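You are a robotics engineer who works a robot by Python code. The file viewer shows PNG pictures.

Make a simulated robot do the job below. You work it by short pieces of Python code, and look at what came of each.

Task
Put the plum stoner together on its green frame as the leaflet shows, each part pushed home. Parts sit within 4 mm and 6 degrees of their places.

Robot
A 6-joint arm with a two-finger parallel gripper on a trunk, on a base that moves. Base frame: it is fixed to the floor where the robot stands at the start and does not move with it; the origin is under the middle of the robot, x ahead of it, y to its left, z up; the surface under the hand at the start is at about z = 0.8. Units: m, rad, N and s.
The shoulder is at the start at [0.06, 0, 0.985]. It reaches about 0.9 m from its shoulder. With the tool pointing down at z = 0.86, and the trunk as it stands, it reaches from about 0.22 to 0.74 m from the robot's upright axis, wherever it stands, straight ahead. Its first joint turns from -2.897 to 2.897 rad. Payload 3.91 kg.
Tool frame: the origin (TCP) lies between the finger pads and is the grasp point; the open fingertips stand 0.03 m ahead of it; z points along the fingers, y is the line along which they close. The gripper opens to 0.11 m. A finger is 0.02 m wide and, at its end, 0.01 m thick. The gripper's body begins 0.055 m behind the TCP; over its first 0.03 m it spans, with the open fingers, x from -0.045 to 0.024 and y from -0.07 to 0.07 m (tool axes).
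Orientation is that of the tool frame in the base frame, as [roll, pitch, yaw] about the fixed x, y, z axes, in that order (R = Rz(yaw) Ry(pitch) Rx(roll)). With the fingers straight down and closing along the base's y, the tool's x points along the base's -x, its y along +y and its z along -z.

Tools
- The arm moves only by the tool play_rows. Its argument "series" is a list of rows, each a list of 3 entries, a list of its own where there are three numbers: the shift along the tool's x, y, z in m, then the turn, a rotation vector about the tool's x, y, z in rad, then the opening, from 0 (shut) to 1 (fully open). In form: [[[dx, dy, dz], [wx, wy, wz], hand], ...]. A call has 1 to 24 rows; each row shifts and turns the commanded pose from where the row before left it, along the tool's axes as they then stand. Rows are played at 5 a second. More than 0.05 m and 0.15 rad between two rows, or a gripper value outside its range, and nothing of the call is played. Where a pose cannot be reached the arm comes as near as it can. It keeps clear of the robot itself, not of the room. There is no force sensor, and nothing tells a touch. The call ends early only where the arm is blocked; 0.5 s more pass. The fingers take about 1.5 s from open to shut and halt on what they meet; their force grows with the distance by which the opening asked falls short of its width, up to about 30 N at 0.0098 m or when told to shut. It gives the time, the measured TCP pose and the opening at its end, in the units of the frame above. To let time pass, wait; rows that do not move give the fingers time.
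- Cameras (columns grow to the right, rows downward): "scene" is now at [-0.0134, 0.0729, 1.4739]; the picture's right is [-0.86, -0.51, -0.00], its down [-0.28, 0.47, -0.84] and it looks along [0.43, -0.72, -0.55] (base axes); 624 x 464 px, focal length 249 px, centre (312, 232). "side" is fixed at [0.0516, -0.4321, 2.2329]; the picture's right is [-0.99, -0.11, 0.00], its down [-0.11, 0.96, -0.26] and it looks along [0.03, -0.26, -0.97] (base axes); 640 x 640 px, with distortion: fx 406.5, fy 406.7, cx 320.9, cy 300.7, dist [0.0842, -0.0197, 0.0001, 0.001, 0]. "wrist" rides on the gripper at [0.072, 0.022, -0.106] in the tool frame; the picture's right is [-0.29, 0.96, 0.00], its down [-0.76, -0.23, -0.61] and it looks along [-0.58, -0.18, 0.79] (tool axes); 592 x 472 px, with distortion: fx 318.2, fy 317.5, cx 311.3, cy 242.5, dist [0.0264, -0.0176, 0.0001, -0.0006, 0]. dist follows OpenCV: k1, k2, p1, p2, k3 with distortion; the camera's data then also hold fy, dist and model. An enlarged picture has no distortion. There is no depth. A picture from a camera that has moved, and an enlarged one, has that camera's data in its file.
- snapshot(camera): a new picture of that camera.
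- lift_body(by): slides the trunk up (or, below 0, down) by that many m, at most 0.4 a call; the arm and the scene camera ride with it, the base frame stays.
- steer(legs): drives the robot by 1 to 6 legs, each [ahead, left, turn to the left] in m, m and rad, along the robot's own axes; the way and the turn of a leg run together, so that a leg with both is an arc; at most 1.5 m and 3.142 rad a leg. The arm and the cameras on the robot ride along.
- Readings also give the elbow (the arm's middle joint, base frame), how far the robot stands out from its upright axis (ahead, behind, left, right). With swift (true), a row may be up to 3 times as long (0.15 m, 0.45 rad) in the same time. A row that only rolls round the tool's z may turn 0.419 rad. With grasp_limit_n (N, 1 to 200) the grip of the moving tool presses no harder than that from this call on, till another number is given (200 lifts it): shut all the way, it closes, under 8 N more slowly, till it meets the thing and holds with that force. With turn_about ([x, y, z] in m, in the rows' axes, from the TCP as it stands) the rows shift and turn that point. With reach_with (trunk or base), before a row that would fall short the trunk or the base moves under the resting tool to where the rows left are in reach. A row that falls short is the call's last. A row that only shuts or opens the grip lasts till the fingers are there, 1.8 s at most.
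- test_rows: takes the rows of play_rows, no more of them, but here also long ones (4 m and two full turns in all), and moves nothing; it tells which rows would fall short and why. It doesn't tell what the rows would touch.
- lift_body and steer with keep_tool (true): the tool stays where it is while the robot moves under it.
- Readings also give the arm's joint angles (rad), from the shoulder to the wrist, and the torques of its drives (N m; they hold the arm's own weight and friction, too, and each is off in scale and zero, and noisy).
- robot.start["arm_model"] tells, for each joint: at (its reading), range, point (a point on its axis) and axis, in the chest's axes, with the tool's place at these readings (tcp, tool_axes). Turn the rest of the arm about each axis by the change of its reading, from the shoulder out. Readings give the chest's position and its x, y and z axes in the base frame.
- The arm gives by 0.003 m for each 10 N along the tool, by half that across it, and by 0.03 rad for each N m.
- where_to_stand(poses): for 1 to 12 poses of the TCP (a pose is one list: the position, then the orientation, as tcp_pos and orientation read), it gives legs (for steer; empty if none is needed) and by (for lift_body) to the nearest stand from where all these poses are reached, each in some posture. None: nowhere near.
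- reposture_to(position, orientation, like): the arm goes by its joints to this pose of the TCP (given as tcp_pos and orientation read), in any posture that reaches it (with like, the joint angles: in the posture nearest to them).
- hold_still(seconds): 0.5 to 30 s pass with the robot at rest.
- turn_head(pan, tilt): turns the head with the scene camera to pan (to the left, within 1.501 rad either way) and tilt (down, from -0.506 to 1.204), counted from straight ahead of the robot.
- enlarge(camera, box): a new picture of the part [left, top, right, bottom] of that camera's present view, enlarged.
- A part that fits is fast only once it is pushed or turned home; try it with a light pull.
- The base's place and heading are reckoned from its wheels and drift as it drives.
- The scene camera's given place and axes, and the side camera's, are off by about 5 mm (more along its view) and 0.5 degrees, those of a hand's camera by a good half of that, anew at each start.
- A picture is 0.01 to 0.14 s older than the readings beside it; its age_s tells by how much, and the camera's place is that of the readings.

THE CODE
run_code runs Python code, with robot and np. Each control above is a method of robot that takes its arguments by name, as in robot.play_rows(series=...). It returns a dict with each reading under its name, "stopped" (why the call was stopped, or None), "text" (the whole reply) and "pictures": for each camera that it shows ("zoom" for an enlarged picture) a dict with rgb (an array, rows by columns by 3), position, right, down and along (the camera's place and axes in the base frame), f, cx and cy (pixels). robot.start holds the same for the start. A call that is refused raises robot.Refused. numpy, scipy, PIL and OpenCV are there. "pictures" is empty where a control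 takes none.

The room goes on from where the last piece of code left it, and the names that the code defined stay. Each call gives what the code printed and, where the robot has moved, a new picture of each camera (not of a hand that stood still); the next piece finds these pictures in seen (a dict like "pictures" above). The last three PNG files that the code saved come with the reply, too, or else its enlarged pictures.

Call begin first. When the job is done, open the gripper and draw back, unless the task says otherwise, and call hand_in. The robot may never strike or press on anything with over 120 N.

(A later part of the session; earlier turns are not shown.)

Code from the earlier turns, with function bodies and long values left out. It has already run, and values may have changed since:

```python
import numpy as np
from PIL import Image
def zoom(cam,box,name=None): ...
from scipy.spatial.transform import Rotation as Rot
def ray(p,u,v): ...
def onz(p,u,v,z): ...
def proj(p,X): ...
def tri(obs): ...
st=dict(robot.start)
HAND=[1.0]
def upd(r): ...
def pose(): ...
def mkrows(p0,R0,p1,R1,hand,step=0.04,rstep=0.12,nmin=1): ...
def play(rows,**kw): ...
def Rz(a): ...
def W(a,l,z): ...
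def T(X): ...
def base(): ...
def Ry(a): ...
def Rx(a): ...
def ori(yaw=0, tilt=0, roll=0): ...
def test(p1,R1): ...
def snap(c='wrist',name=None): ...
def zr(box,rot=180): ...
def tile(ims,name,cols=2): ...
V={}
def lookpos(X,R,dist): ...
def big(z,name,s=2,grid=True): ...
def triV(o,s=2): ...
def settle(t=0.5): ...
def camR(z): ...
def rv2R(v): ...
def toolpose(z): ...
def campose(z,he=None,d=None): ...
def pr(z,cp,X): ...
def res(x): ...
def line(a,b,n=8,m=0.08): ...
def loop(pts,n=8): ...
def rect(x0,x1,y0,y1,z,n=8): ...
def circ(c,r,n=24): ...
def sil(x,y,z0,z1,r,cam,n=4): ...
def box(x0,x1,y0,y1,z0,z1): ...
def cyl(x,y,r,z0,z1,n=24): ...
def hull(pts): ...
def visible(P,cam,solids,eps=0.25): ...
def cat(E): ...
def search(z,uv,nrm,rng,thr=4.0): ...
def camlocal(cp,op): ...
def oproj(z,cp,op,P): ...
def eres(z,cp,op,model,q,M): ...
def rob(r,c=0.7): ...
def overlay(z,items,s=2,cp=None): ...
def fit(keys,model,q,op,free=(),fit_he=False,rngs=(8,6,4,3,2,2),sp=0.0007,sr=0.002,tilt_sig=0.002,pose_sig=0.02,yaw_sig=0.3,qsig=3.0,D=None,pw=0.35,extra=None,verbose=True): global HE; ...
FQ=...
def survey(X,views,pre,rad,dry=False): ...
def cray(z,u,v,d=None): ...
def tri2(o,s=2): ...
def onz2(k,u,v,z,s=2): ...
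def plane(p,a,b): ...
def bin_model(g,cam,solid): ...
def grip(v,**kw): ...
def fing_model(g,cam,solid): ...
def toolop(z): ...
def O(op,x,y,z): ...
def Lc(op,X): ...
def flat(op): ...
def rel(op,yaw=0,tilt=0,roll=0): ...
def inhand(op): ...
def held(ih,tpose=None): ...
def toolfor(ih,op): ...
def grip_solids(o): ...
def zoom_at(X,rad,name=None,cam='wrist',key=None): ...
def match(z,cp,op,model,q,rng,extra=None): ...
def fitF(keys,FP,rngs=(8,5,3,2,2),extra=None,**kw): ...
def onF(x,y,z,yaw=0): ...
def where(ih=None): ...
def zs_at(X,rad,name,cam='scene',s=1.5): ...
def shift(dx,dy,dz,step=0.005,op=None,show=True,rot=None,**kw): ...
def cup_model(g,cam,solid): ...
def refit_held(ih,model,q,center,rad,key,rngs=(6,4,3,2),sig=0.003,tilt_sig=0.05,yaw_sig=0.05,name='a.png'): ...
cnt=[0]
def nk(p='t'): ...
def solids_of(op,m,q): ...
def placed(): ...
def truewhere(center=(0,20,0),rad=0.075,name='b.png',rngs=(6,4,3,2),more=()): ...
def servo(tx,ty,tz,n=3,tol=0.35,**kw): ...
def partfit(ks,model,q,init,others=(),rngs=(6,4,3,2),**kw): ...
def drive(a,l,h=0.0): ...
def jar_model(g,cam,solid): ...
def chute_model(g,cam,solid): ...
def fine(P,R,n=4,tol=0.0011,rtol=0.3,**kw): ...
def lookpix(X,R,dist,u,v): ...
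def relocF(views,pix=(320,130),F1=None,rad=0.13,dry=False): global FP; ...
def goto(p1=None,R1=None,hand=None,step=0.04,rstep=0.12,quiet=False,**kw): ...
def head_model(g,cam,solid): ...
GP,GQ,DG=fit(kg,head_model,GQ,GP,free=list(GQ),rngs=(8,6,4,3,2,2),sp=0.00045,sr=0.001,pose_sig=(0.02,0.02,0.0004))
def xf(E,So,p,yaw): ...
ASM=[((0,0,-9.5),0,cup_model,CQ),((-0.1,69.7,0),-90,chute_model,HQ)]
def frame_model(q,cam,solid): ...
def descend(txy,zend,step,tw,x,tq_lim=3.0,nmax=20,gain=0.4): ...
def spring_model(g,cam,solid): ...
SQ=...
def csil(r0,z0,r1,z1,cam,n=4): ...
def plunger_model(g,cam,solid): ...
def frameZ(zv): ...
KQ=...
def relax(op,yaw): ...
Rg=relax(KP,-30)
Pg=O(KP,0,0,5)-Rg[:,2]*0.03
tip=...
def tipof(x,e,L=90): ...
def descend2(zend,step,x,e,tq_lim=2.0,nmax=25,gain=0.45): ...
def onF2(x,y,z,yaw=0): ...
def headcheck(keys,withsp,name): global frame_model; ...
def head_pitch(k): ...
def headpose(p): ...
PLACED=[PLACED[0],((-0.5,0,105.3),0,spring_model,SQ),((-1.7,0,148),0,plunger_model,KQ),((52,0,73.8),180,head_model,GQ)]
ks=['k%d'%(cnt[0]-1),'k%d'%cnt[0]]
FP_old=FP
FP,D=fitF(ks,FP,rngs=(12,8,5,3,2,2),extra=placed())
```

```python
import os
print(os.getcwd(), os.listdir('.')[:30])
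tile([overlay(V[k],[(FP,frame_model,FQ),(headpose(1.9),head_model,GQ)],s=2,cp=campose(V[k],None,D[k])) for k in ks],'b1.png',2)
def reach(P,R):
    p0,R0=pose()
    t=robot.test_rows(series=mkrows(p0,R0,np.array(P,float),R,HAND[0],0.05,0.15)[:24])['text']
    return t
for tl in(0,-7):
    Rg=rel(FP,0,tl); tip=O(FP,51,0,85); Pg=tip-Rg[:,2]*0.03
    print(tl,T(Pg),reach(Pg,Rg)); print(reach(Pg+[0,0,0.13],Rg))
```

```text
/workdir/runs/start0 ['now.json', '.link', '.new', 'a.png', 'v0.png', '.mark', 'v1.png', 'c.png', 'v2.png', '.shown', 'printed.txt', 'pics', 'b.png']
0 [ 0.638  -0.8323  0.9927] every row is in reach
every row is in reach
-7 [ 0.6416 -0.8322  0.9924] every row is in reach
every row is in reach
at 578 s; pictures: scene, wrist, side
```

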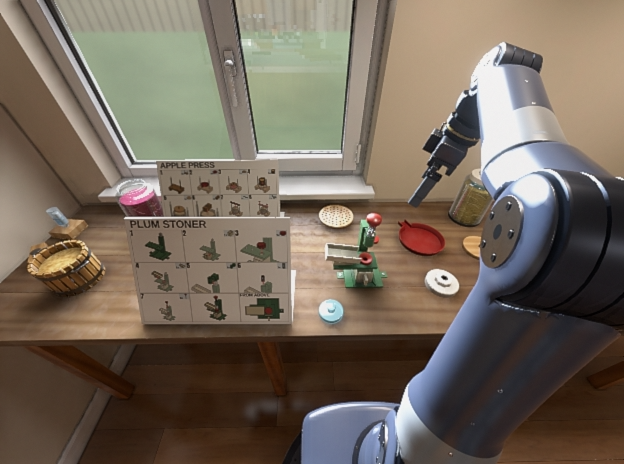

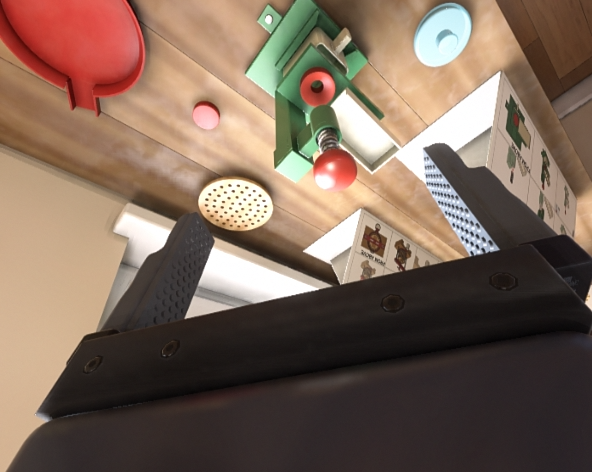

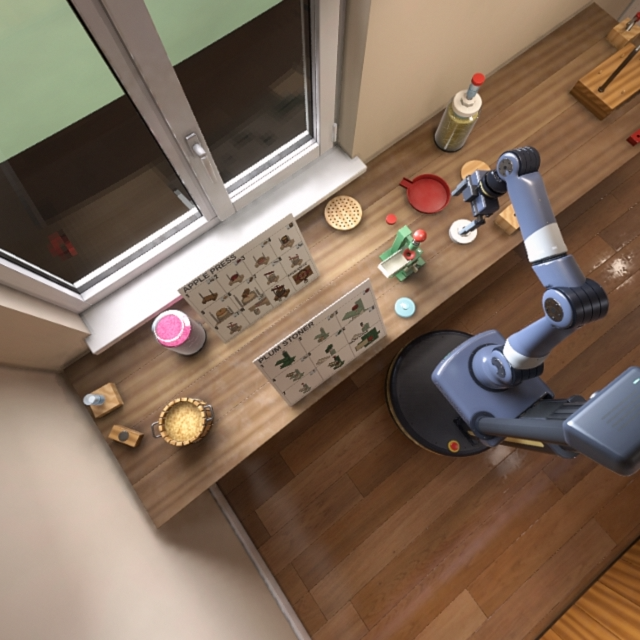

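View /workdir/runs/start0/a.png

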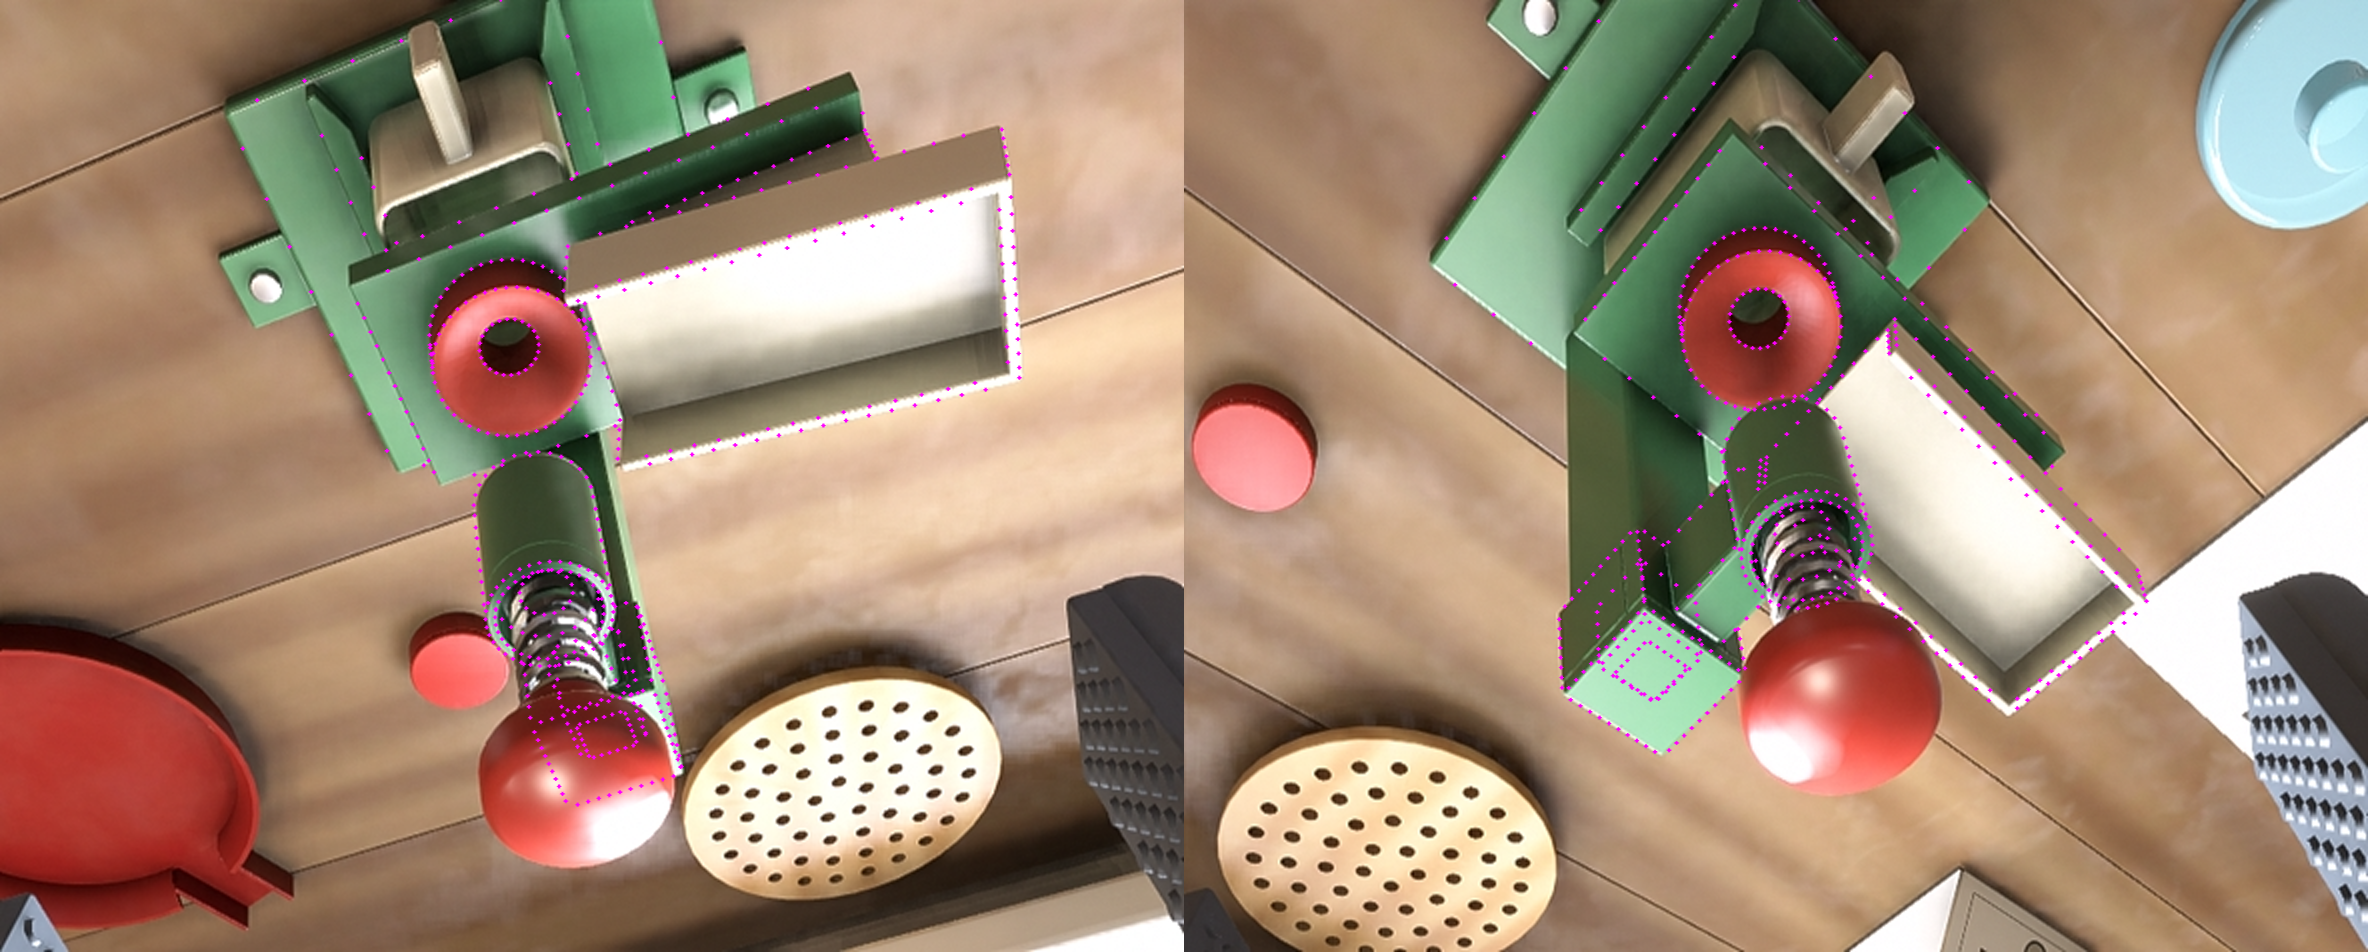

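```python
r=robot.enlarge(camera='scene',box=[120,210,300,335])
z=r['pictures']['zoom']; print(z['rgb'].shape)
Image.fromarray(z['rgb']).resize((z['rgb'].shape[1]*2,z['rgb'].shape[0]*2),Image.LANCZOS).save('b.png')
print(os.listdir('.'))
```

```text
(464, 624, 3)
['now.json', '.link', '.new', 'a.png', 'v0.png', '.mark', 'v1.png', 'c.png', 'v2.png', '.shown', 'printed.txt', 'pics', 'b1.png', 'b.png']
at 578 s; pictures: b.png
```

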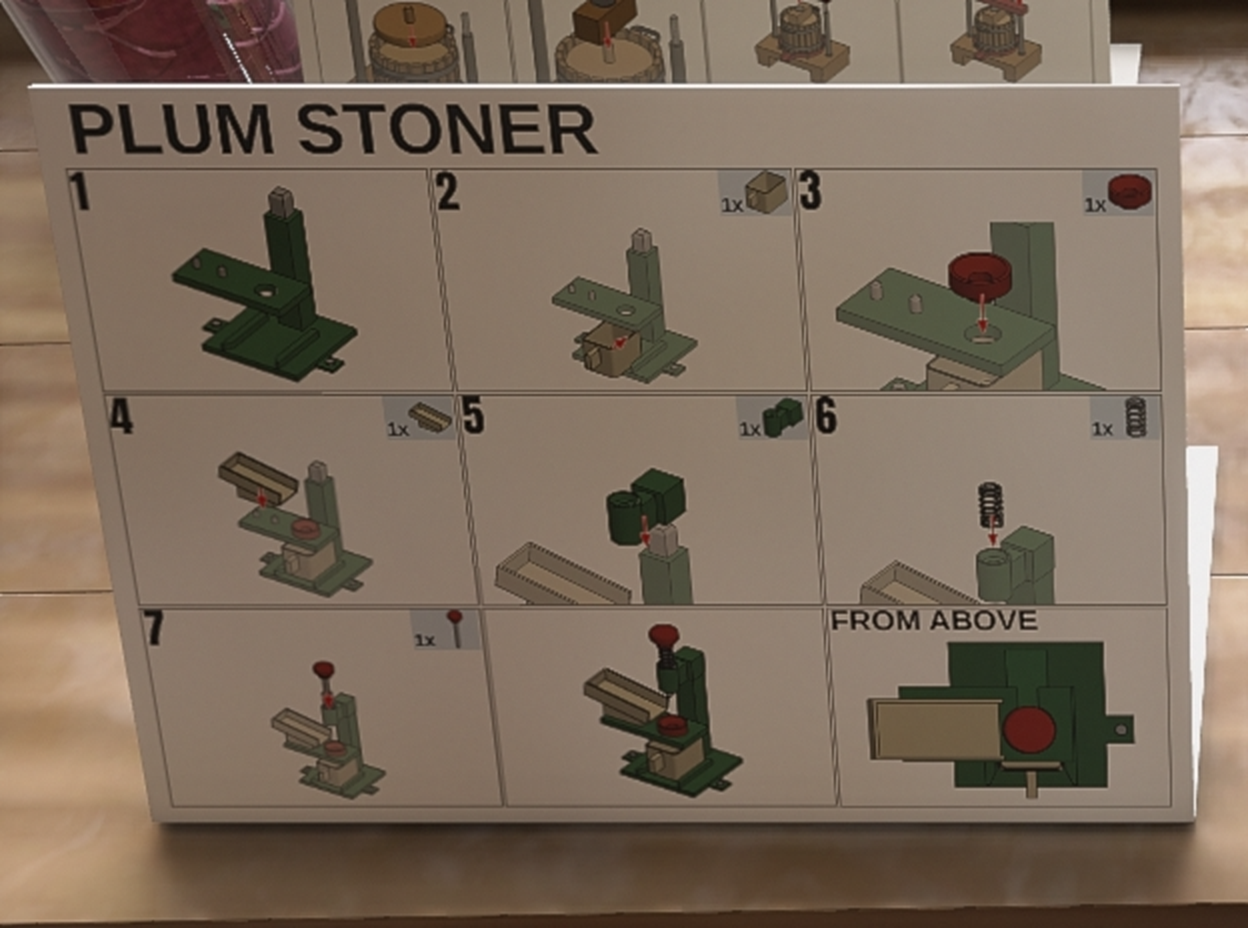

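```python
Rg=rel(FP,0,-7); tip=O(FP,51.5,0.3,87); Pg=tip-Rg[:,2]*0.03
goto(Pg+[0,0,0.15],Rg,hand=0.48)
goto(Pg+[0,0,0.05],Rg,step=0.02)
fine(Pg+[0,0,0.04],Rg)
print(Lc(FP,pose()[0]+pose()[1][:,2]*0.03), st['opening'])
z=zoom_at(O(FP,40,0,105),0.07,key='ht0')
overlay(z,[(headpose(1.9),head_model,GQ)],s=2).save('a.png')
zs_at(O(FP,30,0,130),0.12,'b.png')
```

```text
at [ 0.6416 -0.8322  1.1461] err [-0.5 -0.3  1.7] rot [-0.09 -0.01  0.3 ] open 0.0527
at [ 0.644  -0.8321  1.0428] err [ 1.9 -0.2 -1.6] rot [-0.15  0.22 -0.5 ] open 0.0527
fine [ 0.6411 -0.8319  1.0356] err [-1.  -0.1  1.2] [ 0.15 -0.06 -0.02]
[ 50.4933   0.3482 128.1595] 0.0527
at 587 s; pictures: scene, wrist, side, a.png, b.png
```

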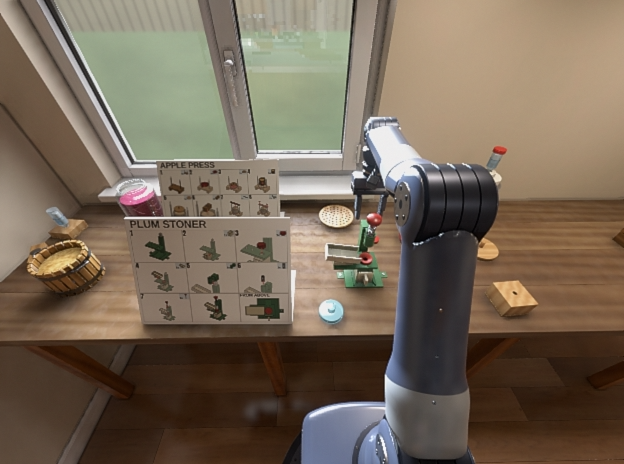

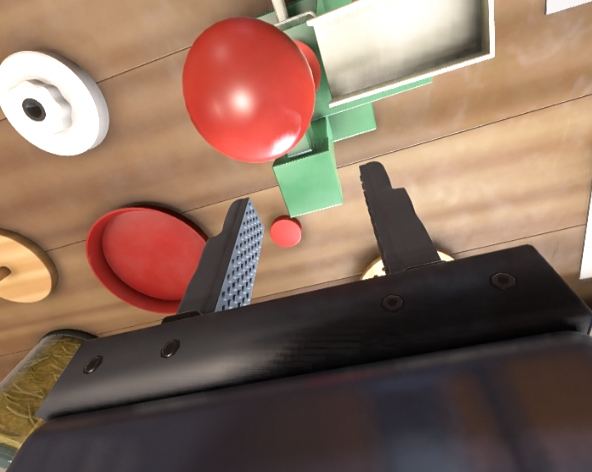

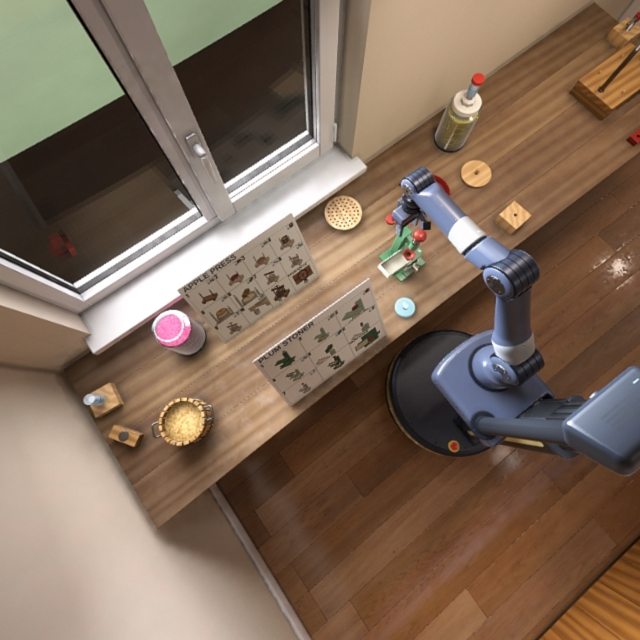

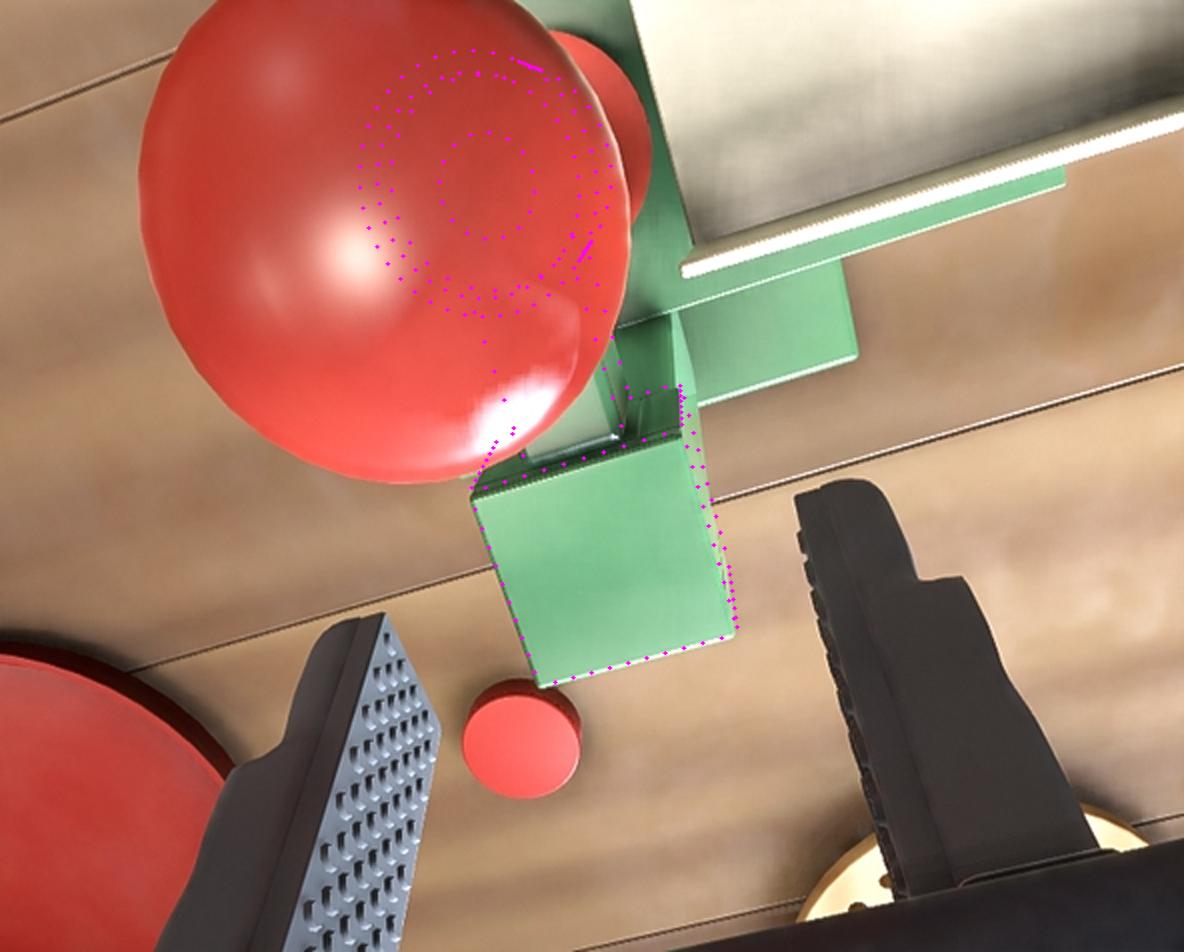

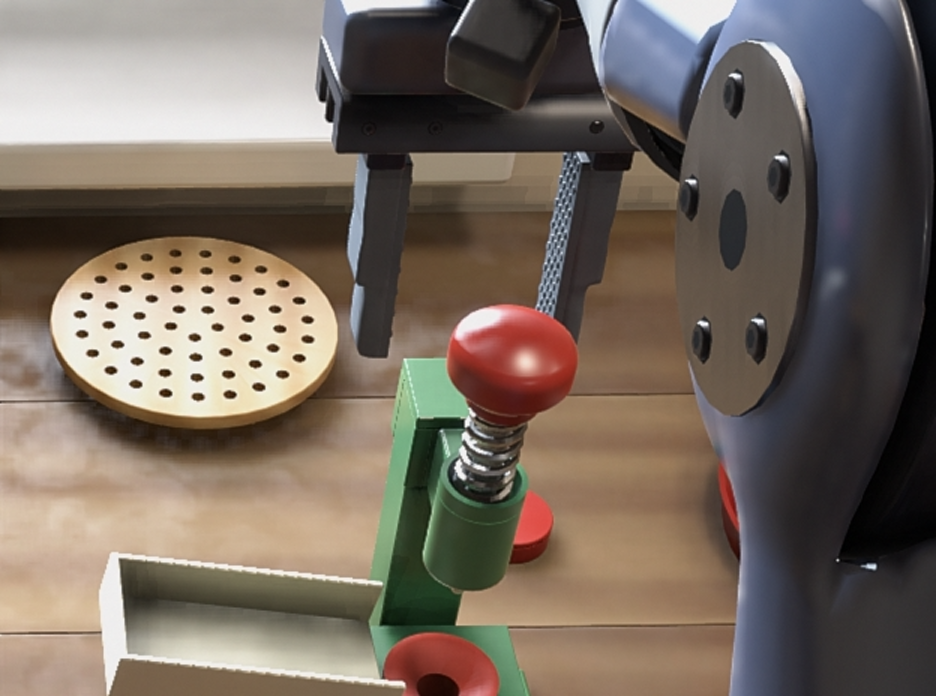

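```python
def tipF(): 
    p,R=pose(); return Lc(FP,p+R[:,2]*0.03).round(2), Rot.from_matrix(R@Rg.T).as_rotvec(degrees=True).round(2)
goto(Pg+[0,0,0.015],Rg,step=0.008)
fine(Pg+[0,0,-0.002],Rg,tol=0.0007)
print(tipF(),st['joint torques'])
for i in range(2):
    shift(0,0,1.2,show=False); settle(); print(tipF(),st['joint torques'])
z=zoom_at(O(FP,40,0,105),0.07,key='ht1')
overlay(z,[(headpose(1.9),head_model,GQ)],s=2).save('a.png')
zs_at(O(FP,30,0,130),0.12,'b.png')
```

```text
at [ 0.6432 -0.8297  1.0072] err [ 1.1  2.2 -2.2] rot [ 0.03 -0.01  0.34] open 0.0527
fine [ 0.6413 -0.8327  0.9921] err [-0.8 -0.8 -0.3] [ 0.09 -0.01 -0.13]
(array([50.67, -0.45, 84.66]), array([ 0.06, -0.07, -0.13])) [0.92, -17.75, -0.28, -6.37, -0.03, 0.23, -0.02]
(array([50.26,  0.96, 86.96]), array([ 0.06, -0.07, -0.13])) [0.82, -17.98, -0.49, -5.8, -0.06, 0.18, -0.03]
(array([51.59,  0.03, 89.16]), array([ 0.06, -0.07, -0.13])) [0.98, -18.27, -0.23, -6.56, -0.09, 0.2, -0.07]
at 595 s; pictures: scene, wrist, side, a.png, b.png
```

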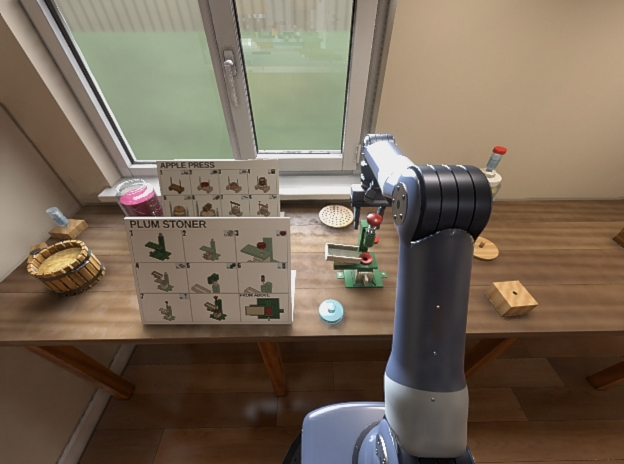

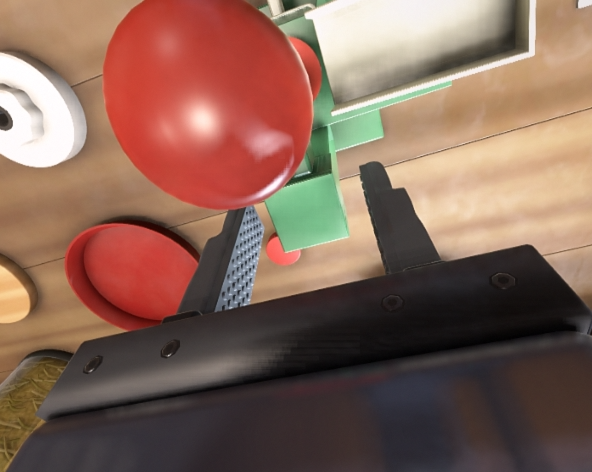

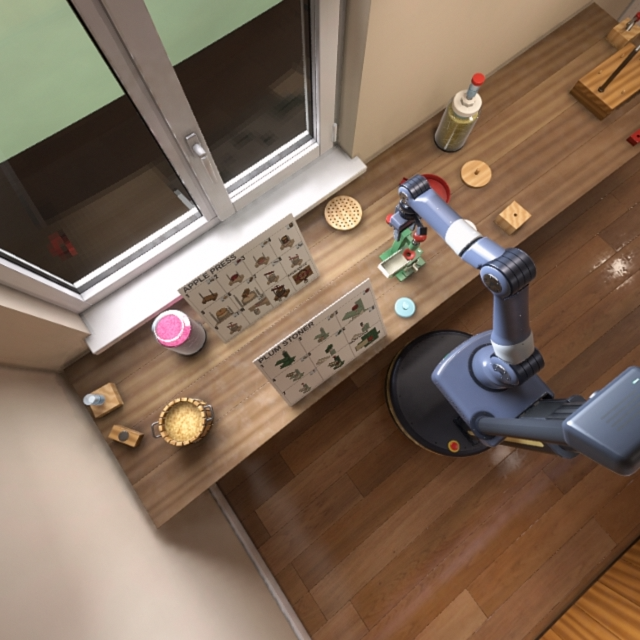

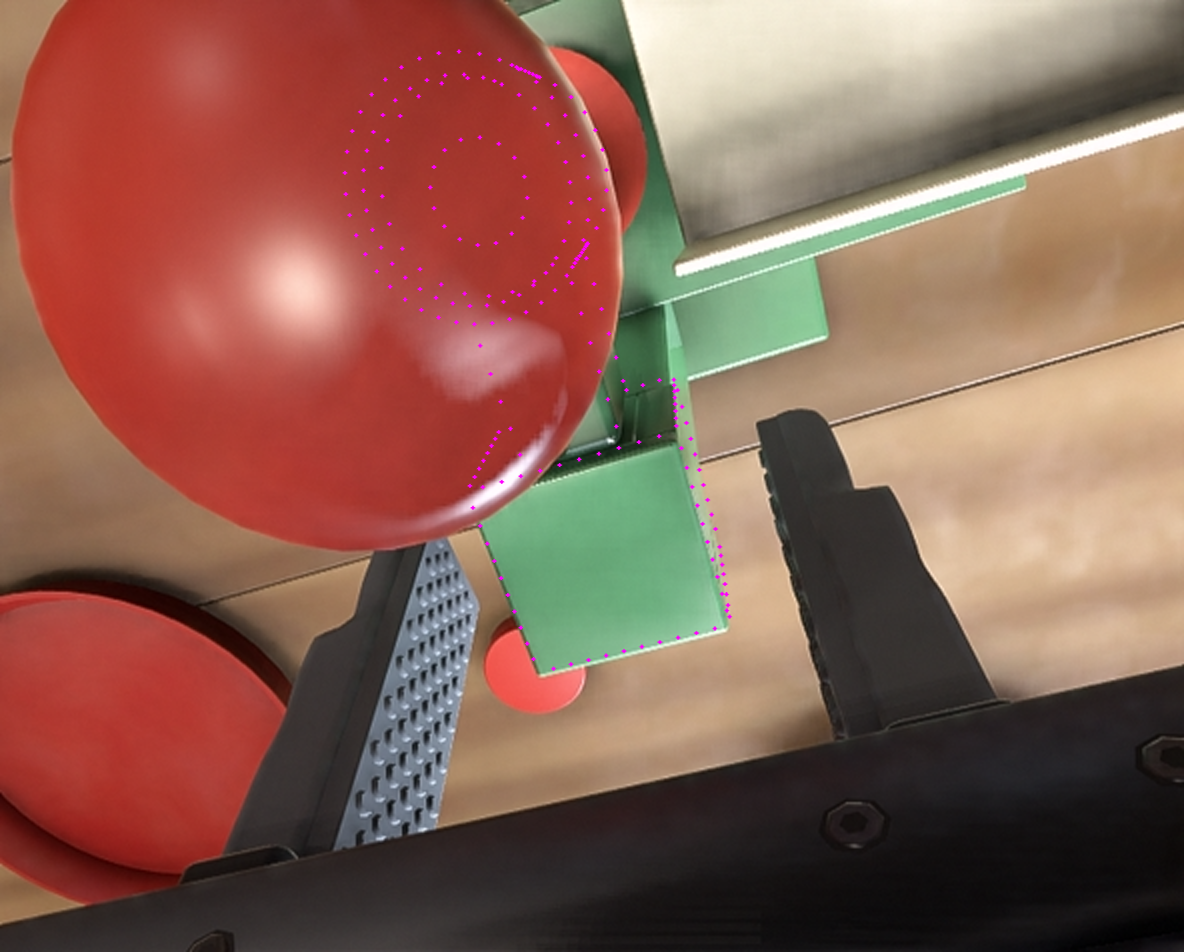

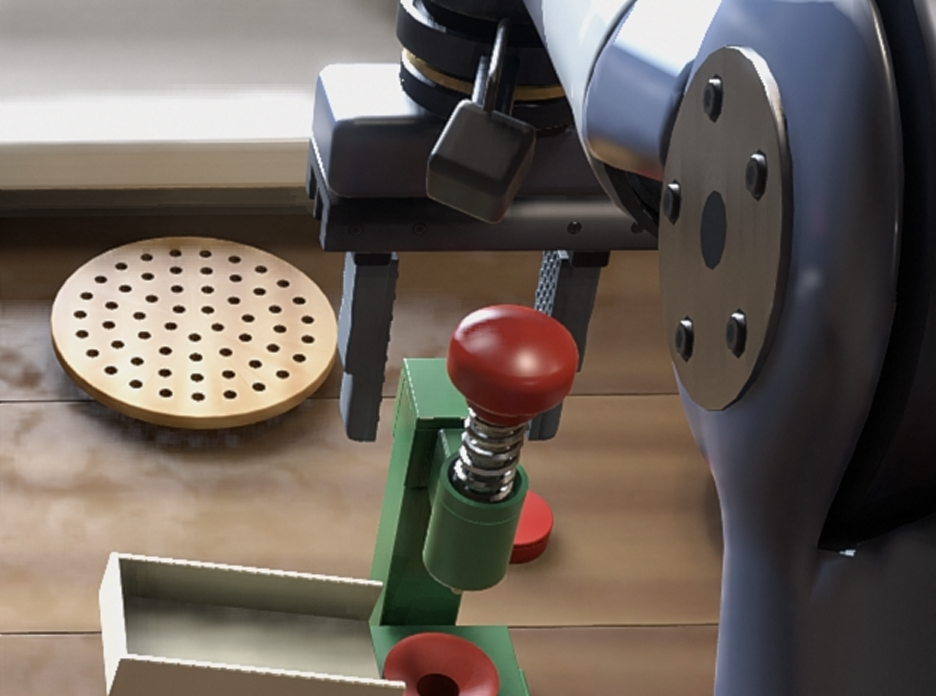

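```python
s0=zs_at(O(FP,25,0,100),0.05,'b.png')
grip(0,grasp_limit_n=25); settle(); print(tipF(),st['joint torques'],st['opening'])
s1=zs_at(O(FP,25,0,100),0.05,'b.png')
tq0=-18.15
for i in range(3):
    shift(0,0,1.0,show=False); settle(); print(tipF(),st['joint torques'],'F',round((st['joint torques'][1]-tq0)/0.52,1))
    if (st['joint torques'][1]-tq0)/0.52<-6: break
s2=zs_at(O(FP,25,0,100),0.05,'b.png')
tile([Image.fromarray(s['rgb']) for s in(s0,s1,s2)],'b.png',3)
```

```text
opening 0.032
(array([51.57, -0.31, 88.97]), array([ 0.01,  0.22, -0.15])) [0.03, -18.15, -0.19, -6.03, 0.27, 0.23, -0.04] 0.032
(array([51.57, -0.31, 88.97]), array([ 0.01,  0.22, -0.15])) [0.02, -20.05, -0.6, -7.1, 0.24, 0.25, -0.01] F -3.7
(array([51.54, -0.31, 88.98]), array([ 0.05,  0.26, -0.15])) [-0.13, -22.33, -0.44, -8.49, 0.24, 0.43, -0.03] F -8.0
at 599 s; pictures: scene, wrist, side, b.png
```

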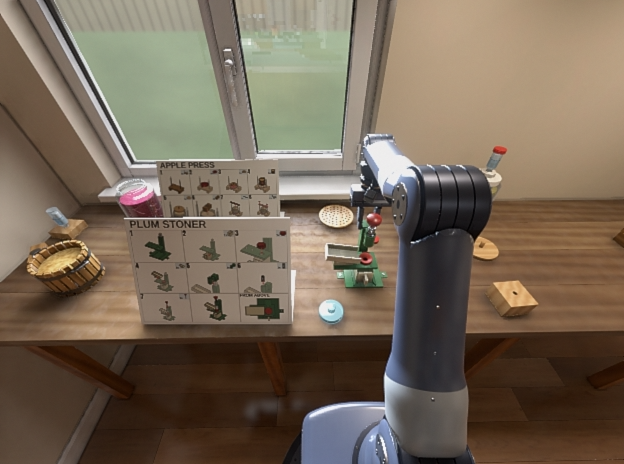

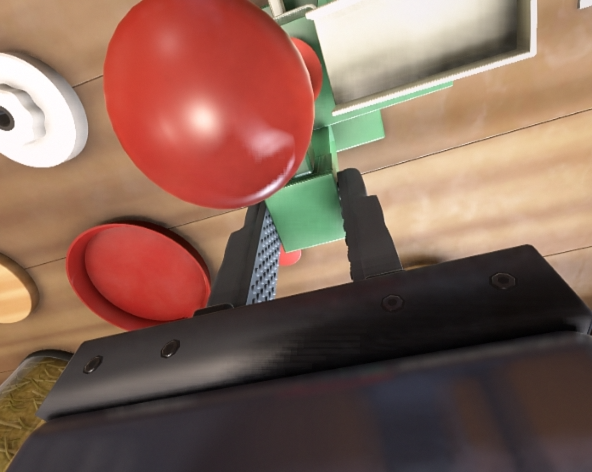

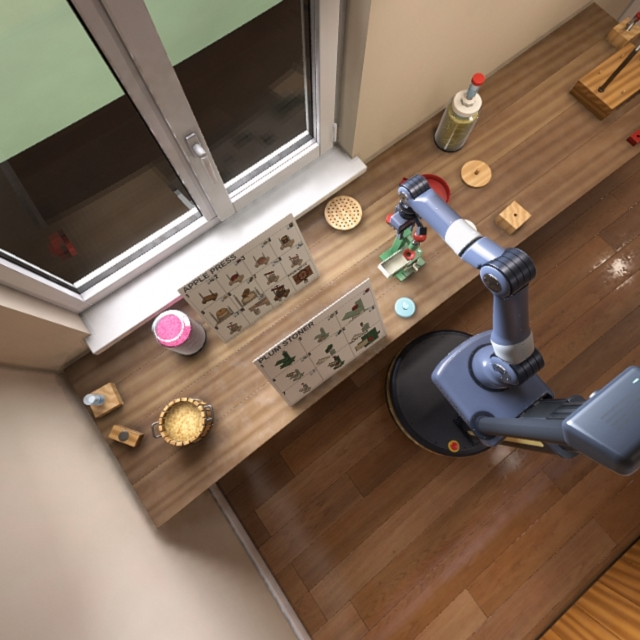

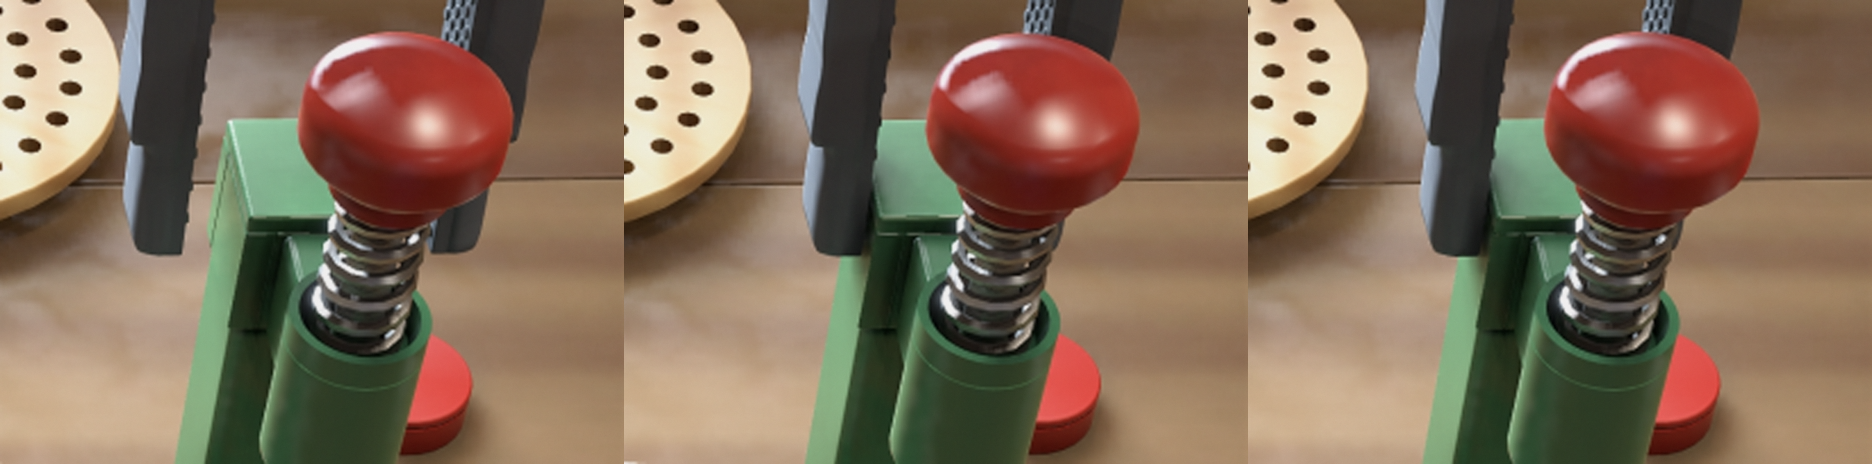

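```python
shift(0,0,0.8,show=False); settle(1.0); print(tipF(),st['joint torques'],'F',round((st['joint torques'][1]-tq0)/0.52,1))
settle(1.5); print(tipF(),st['joint torques'],'F',round((st['joint torques'][1]-tq0)/0.52,1))
s3=zs_at(O(FP,25,0,100),0.05,'b.png')
tile([Image.fromarray(s['rgb']) for s in(s1,s2,s3)],'b.png',3)
```

```text
(array([51.57, -0.31, 88.97]), array([ 0.01,  0.22, -0.15])) [-0.02, -23.82, -0.35, -9.47, 0.22, 0.55, 0.03] F -10.9
(array([51.57, -0.31, 88.97]), array([ 0.01,  0.22, -0.15])) [0.3, -24.0, -0.25, -9.65, 0.22, 0.47, -0.03] F -11.3
at 601 s; pictures: scene, wrist, side, b.png
```

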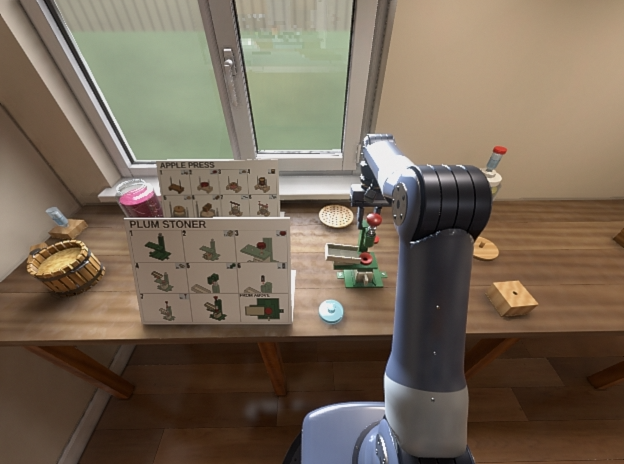

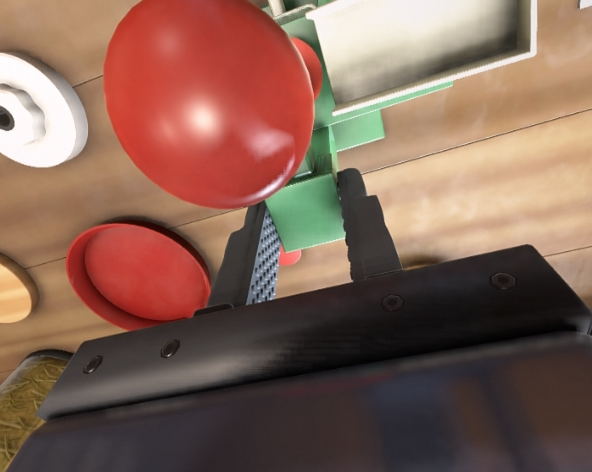

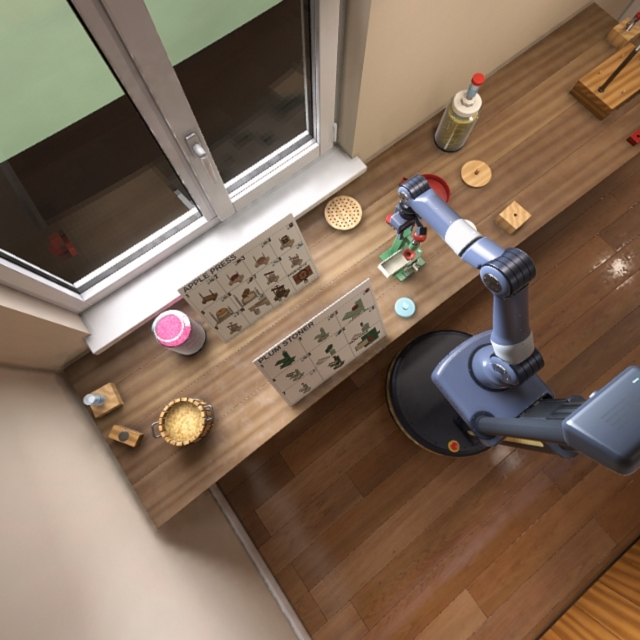

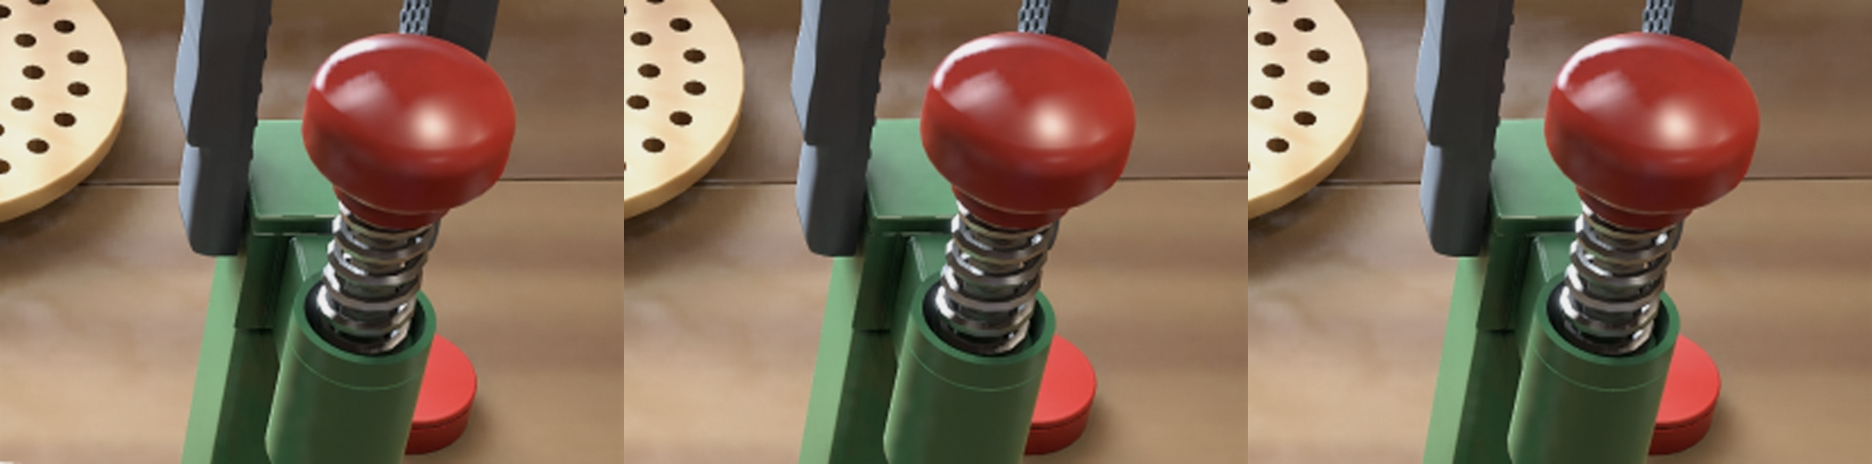

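```python
for i in range(3):
    shift(0,0,0.6,show=False); settle(0.8); F=(st['joint torques'][1]-tq0)/0.52; print(tipF(),st['joint torques'],'F',round(F,1))
    if F<-15 or tipF()[0][2]>89.4: break
s4=zs_at(O(FP,25,0,100),0.05,'b.png')
tile([Image.fromarray(s['rgb']) for s in(s1,s3,s4)],'b.png',3)
```

```text
(array([51.57, -0.31, 88.97]), array([ 0.01,  0.22, -0.15])) [-0.16, -23.79, 0.02, -9.68, 0.34, 0.56, -0.05] F -10.8
(array([51.57, -0.31, 88.97]), array([ 0.01,  0.22, -0.15])) [0.14, -23.94, -0.01, -9.66, 0.29, 0.48, -0.04] F -11.1
(array([51.52, -0.17, 89.09]), array([ 0.25,  0.3 , -0.22])) [0.1, -24.35, -0.34, -10.42, 0.24, -0.03, -0.06] F -11.9
at 605 s; pictures: scene, wrist, side, b.png
```

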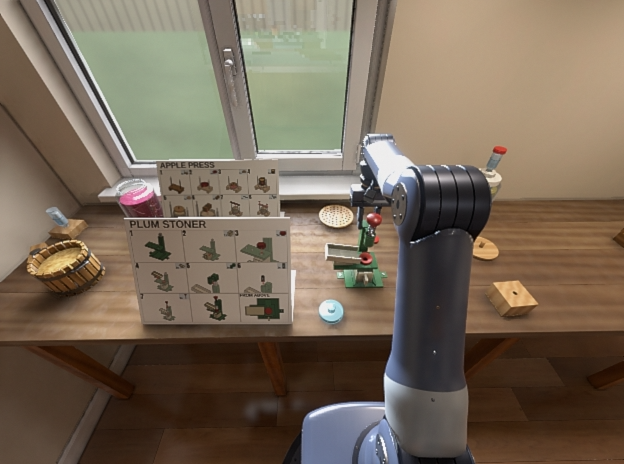

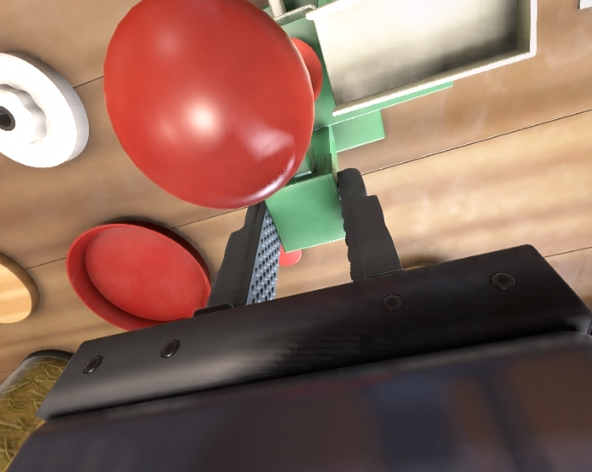

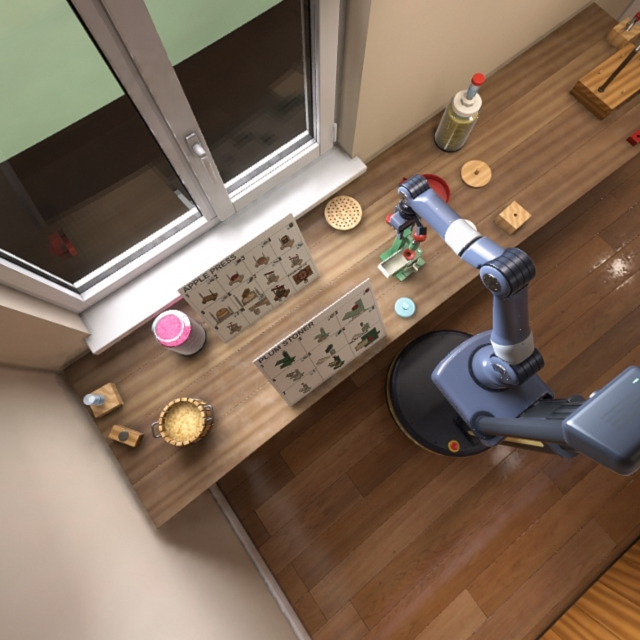

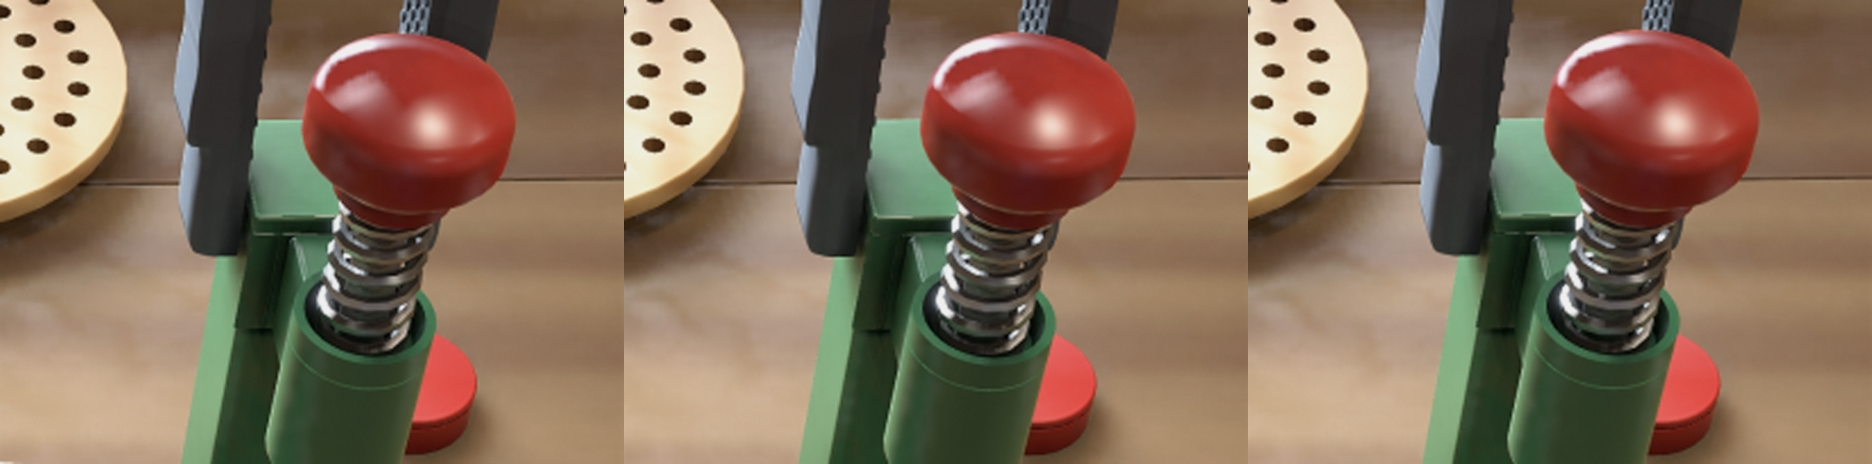

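```python
for i in range(2):
    shift(0,0,1.2,show=False); settle(0.8); F=(st['joint torques'][1]-tq0)/0.52; print(tipF(),st['joint torques'],'F',round(F,1))
    if F<-14.5 or tipF()[0][2]>89.6: break
s5=zs_at(O(FP,25,0,100),0.05,'b.png')
tile([Image.fromarray(s['rgb']) for s in(s1,s4,s5)],'b.png',3)
```

```text
(array([51.19,  0.34, 90.1 ]), array([ 0.25,  0.46, -0.21])) [-0.6, -24.45, 0.12, -11.07, 0.68, -0.09, -0.05] F -12.1
at 606 s; pictures: scene, wrist, side, b.png
```

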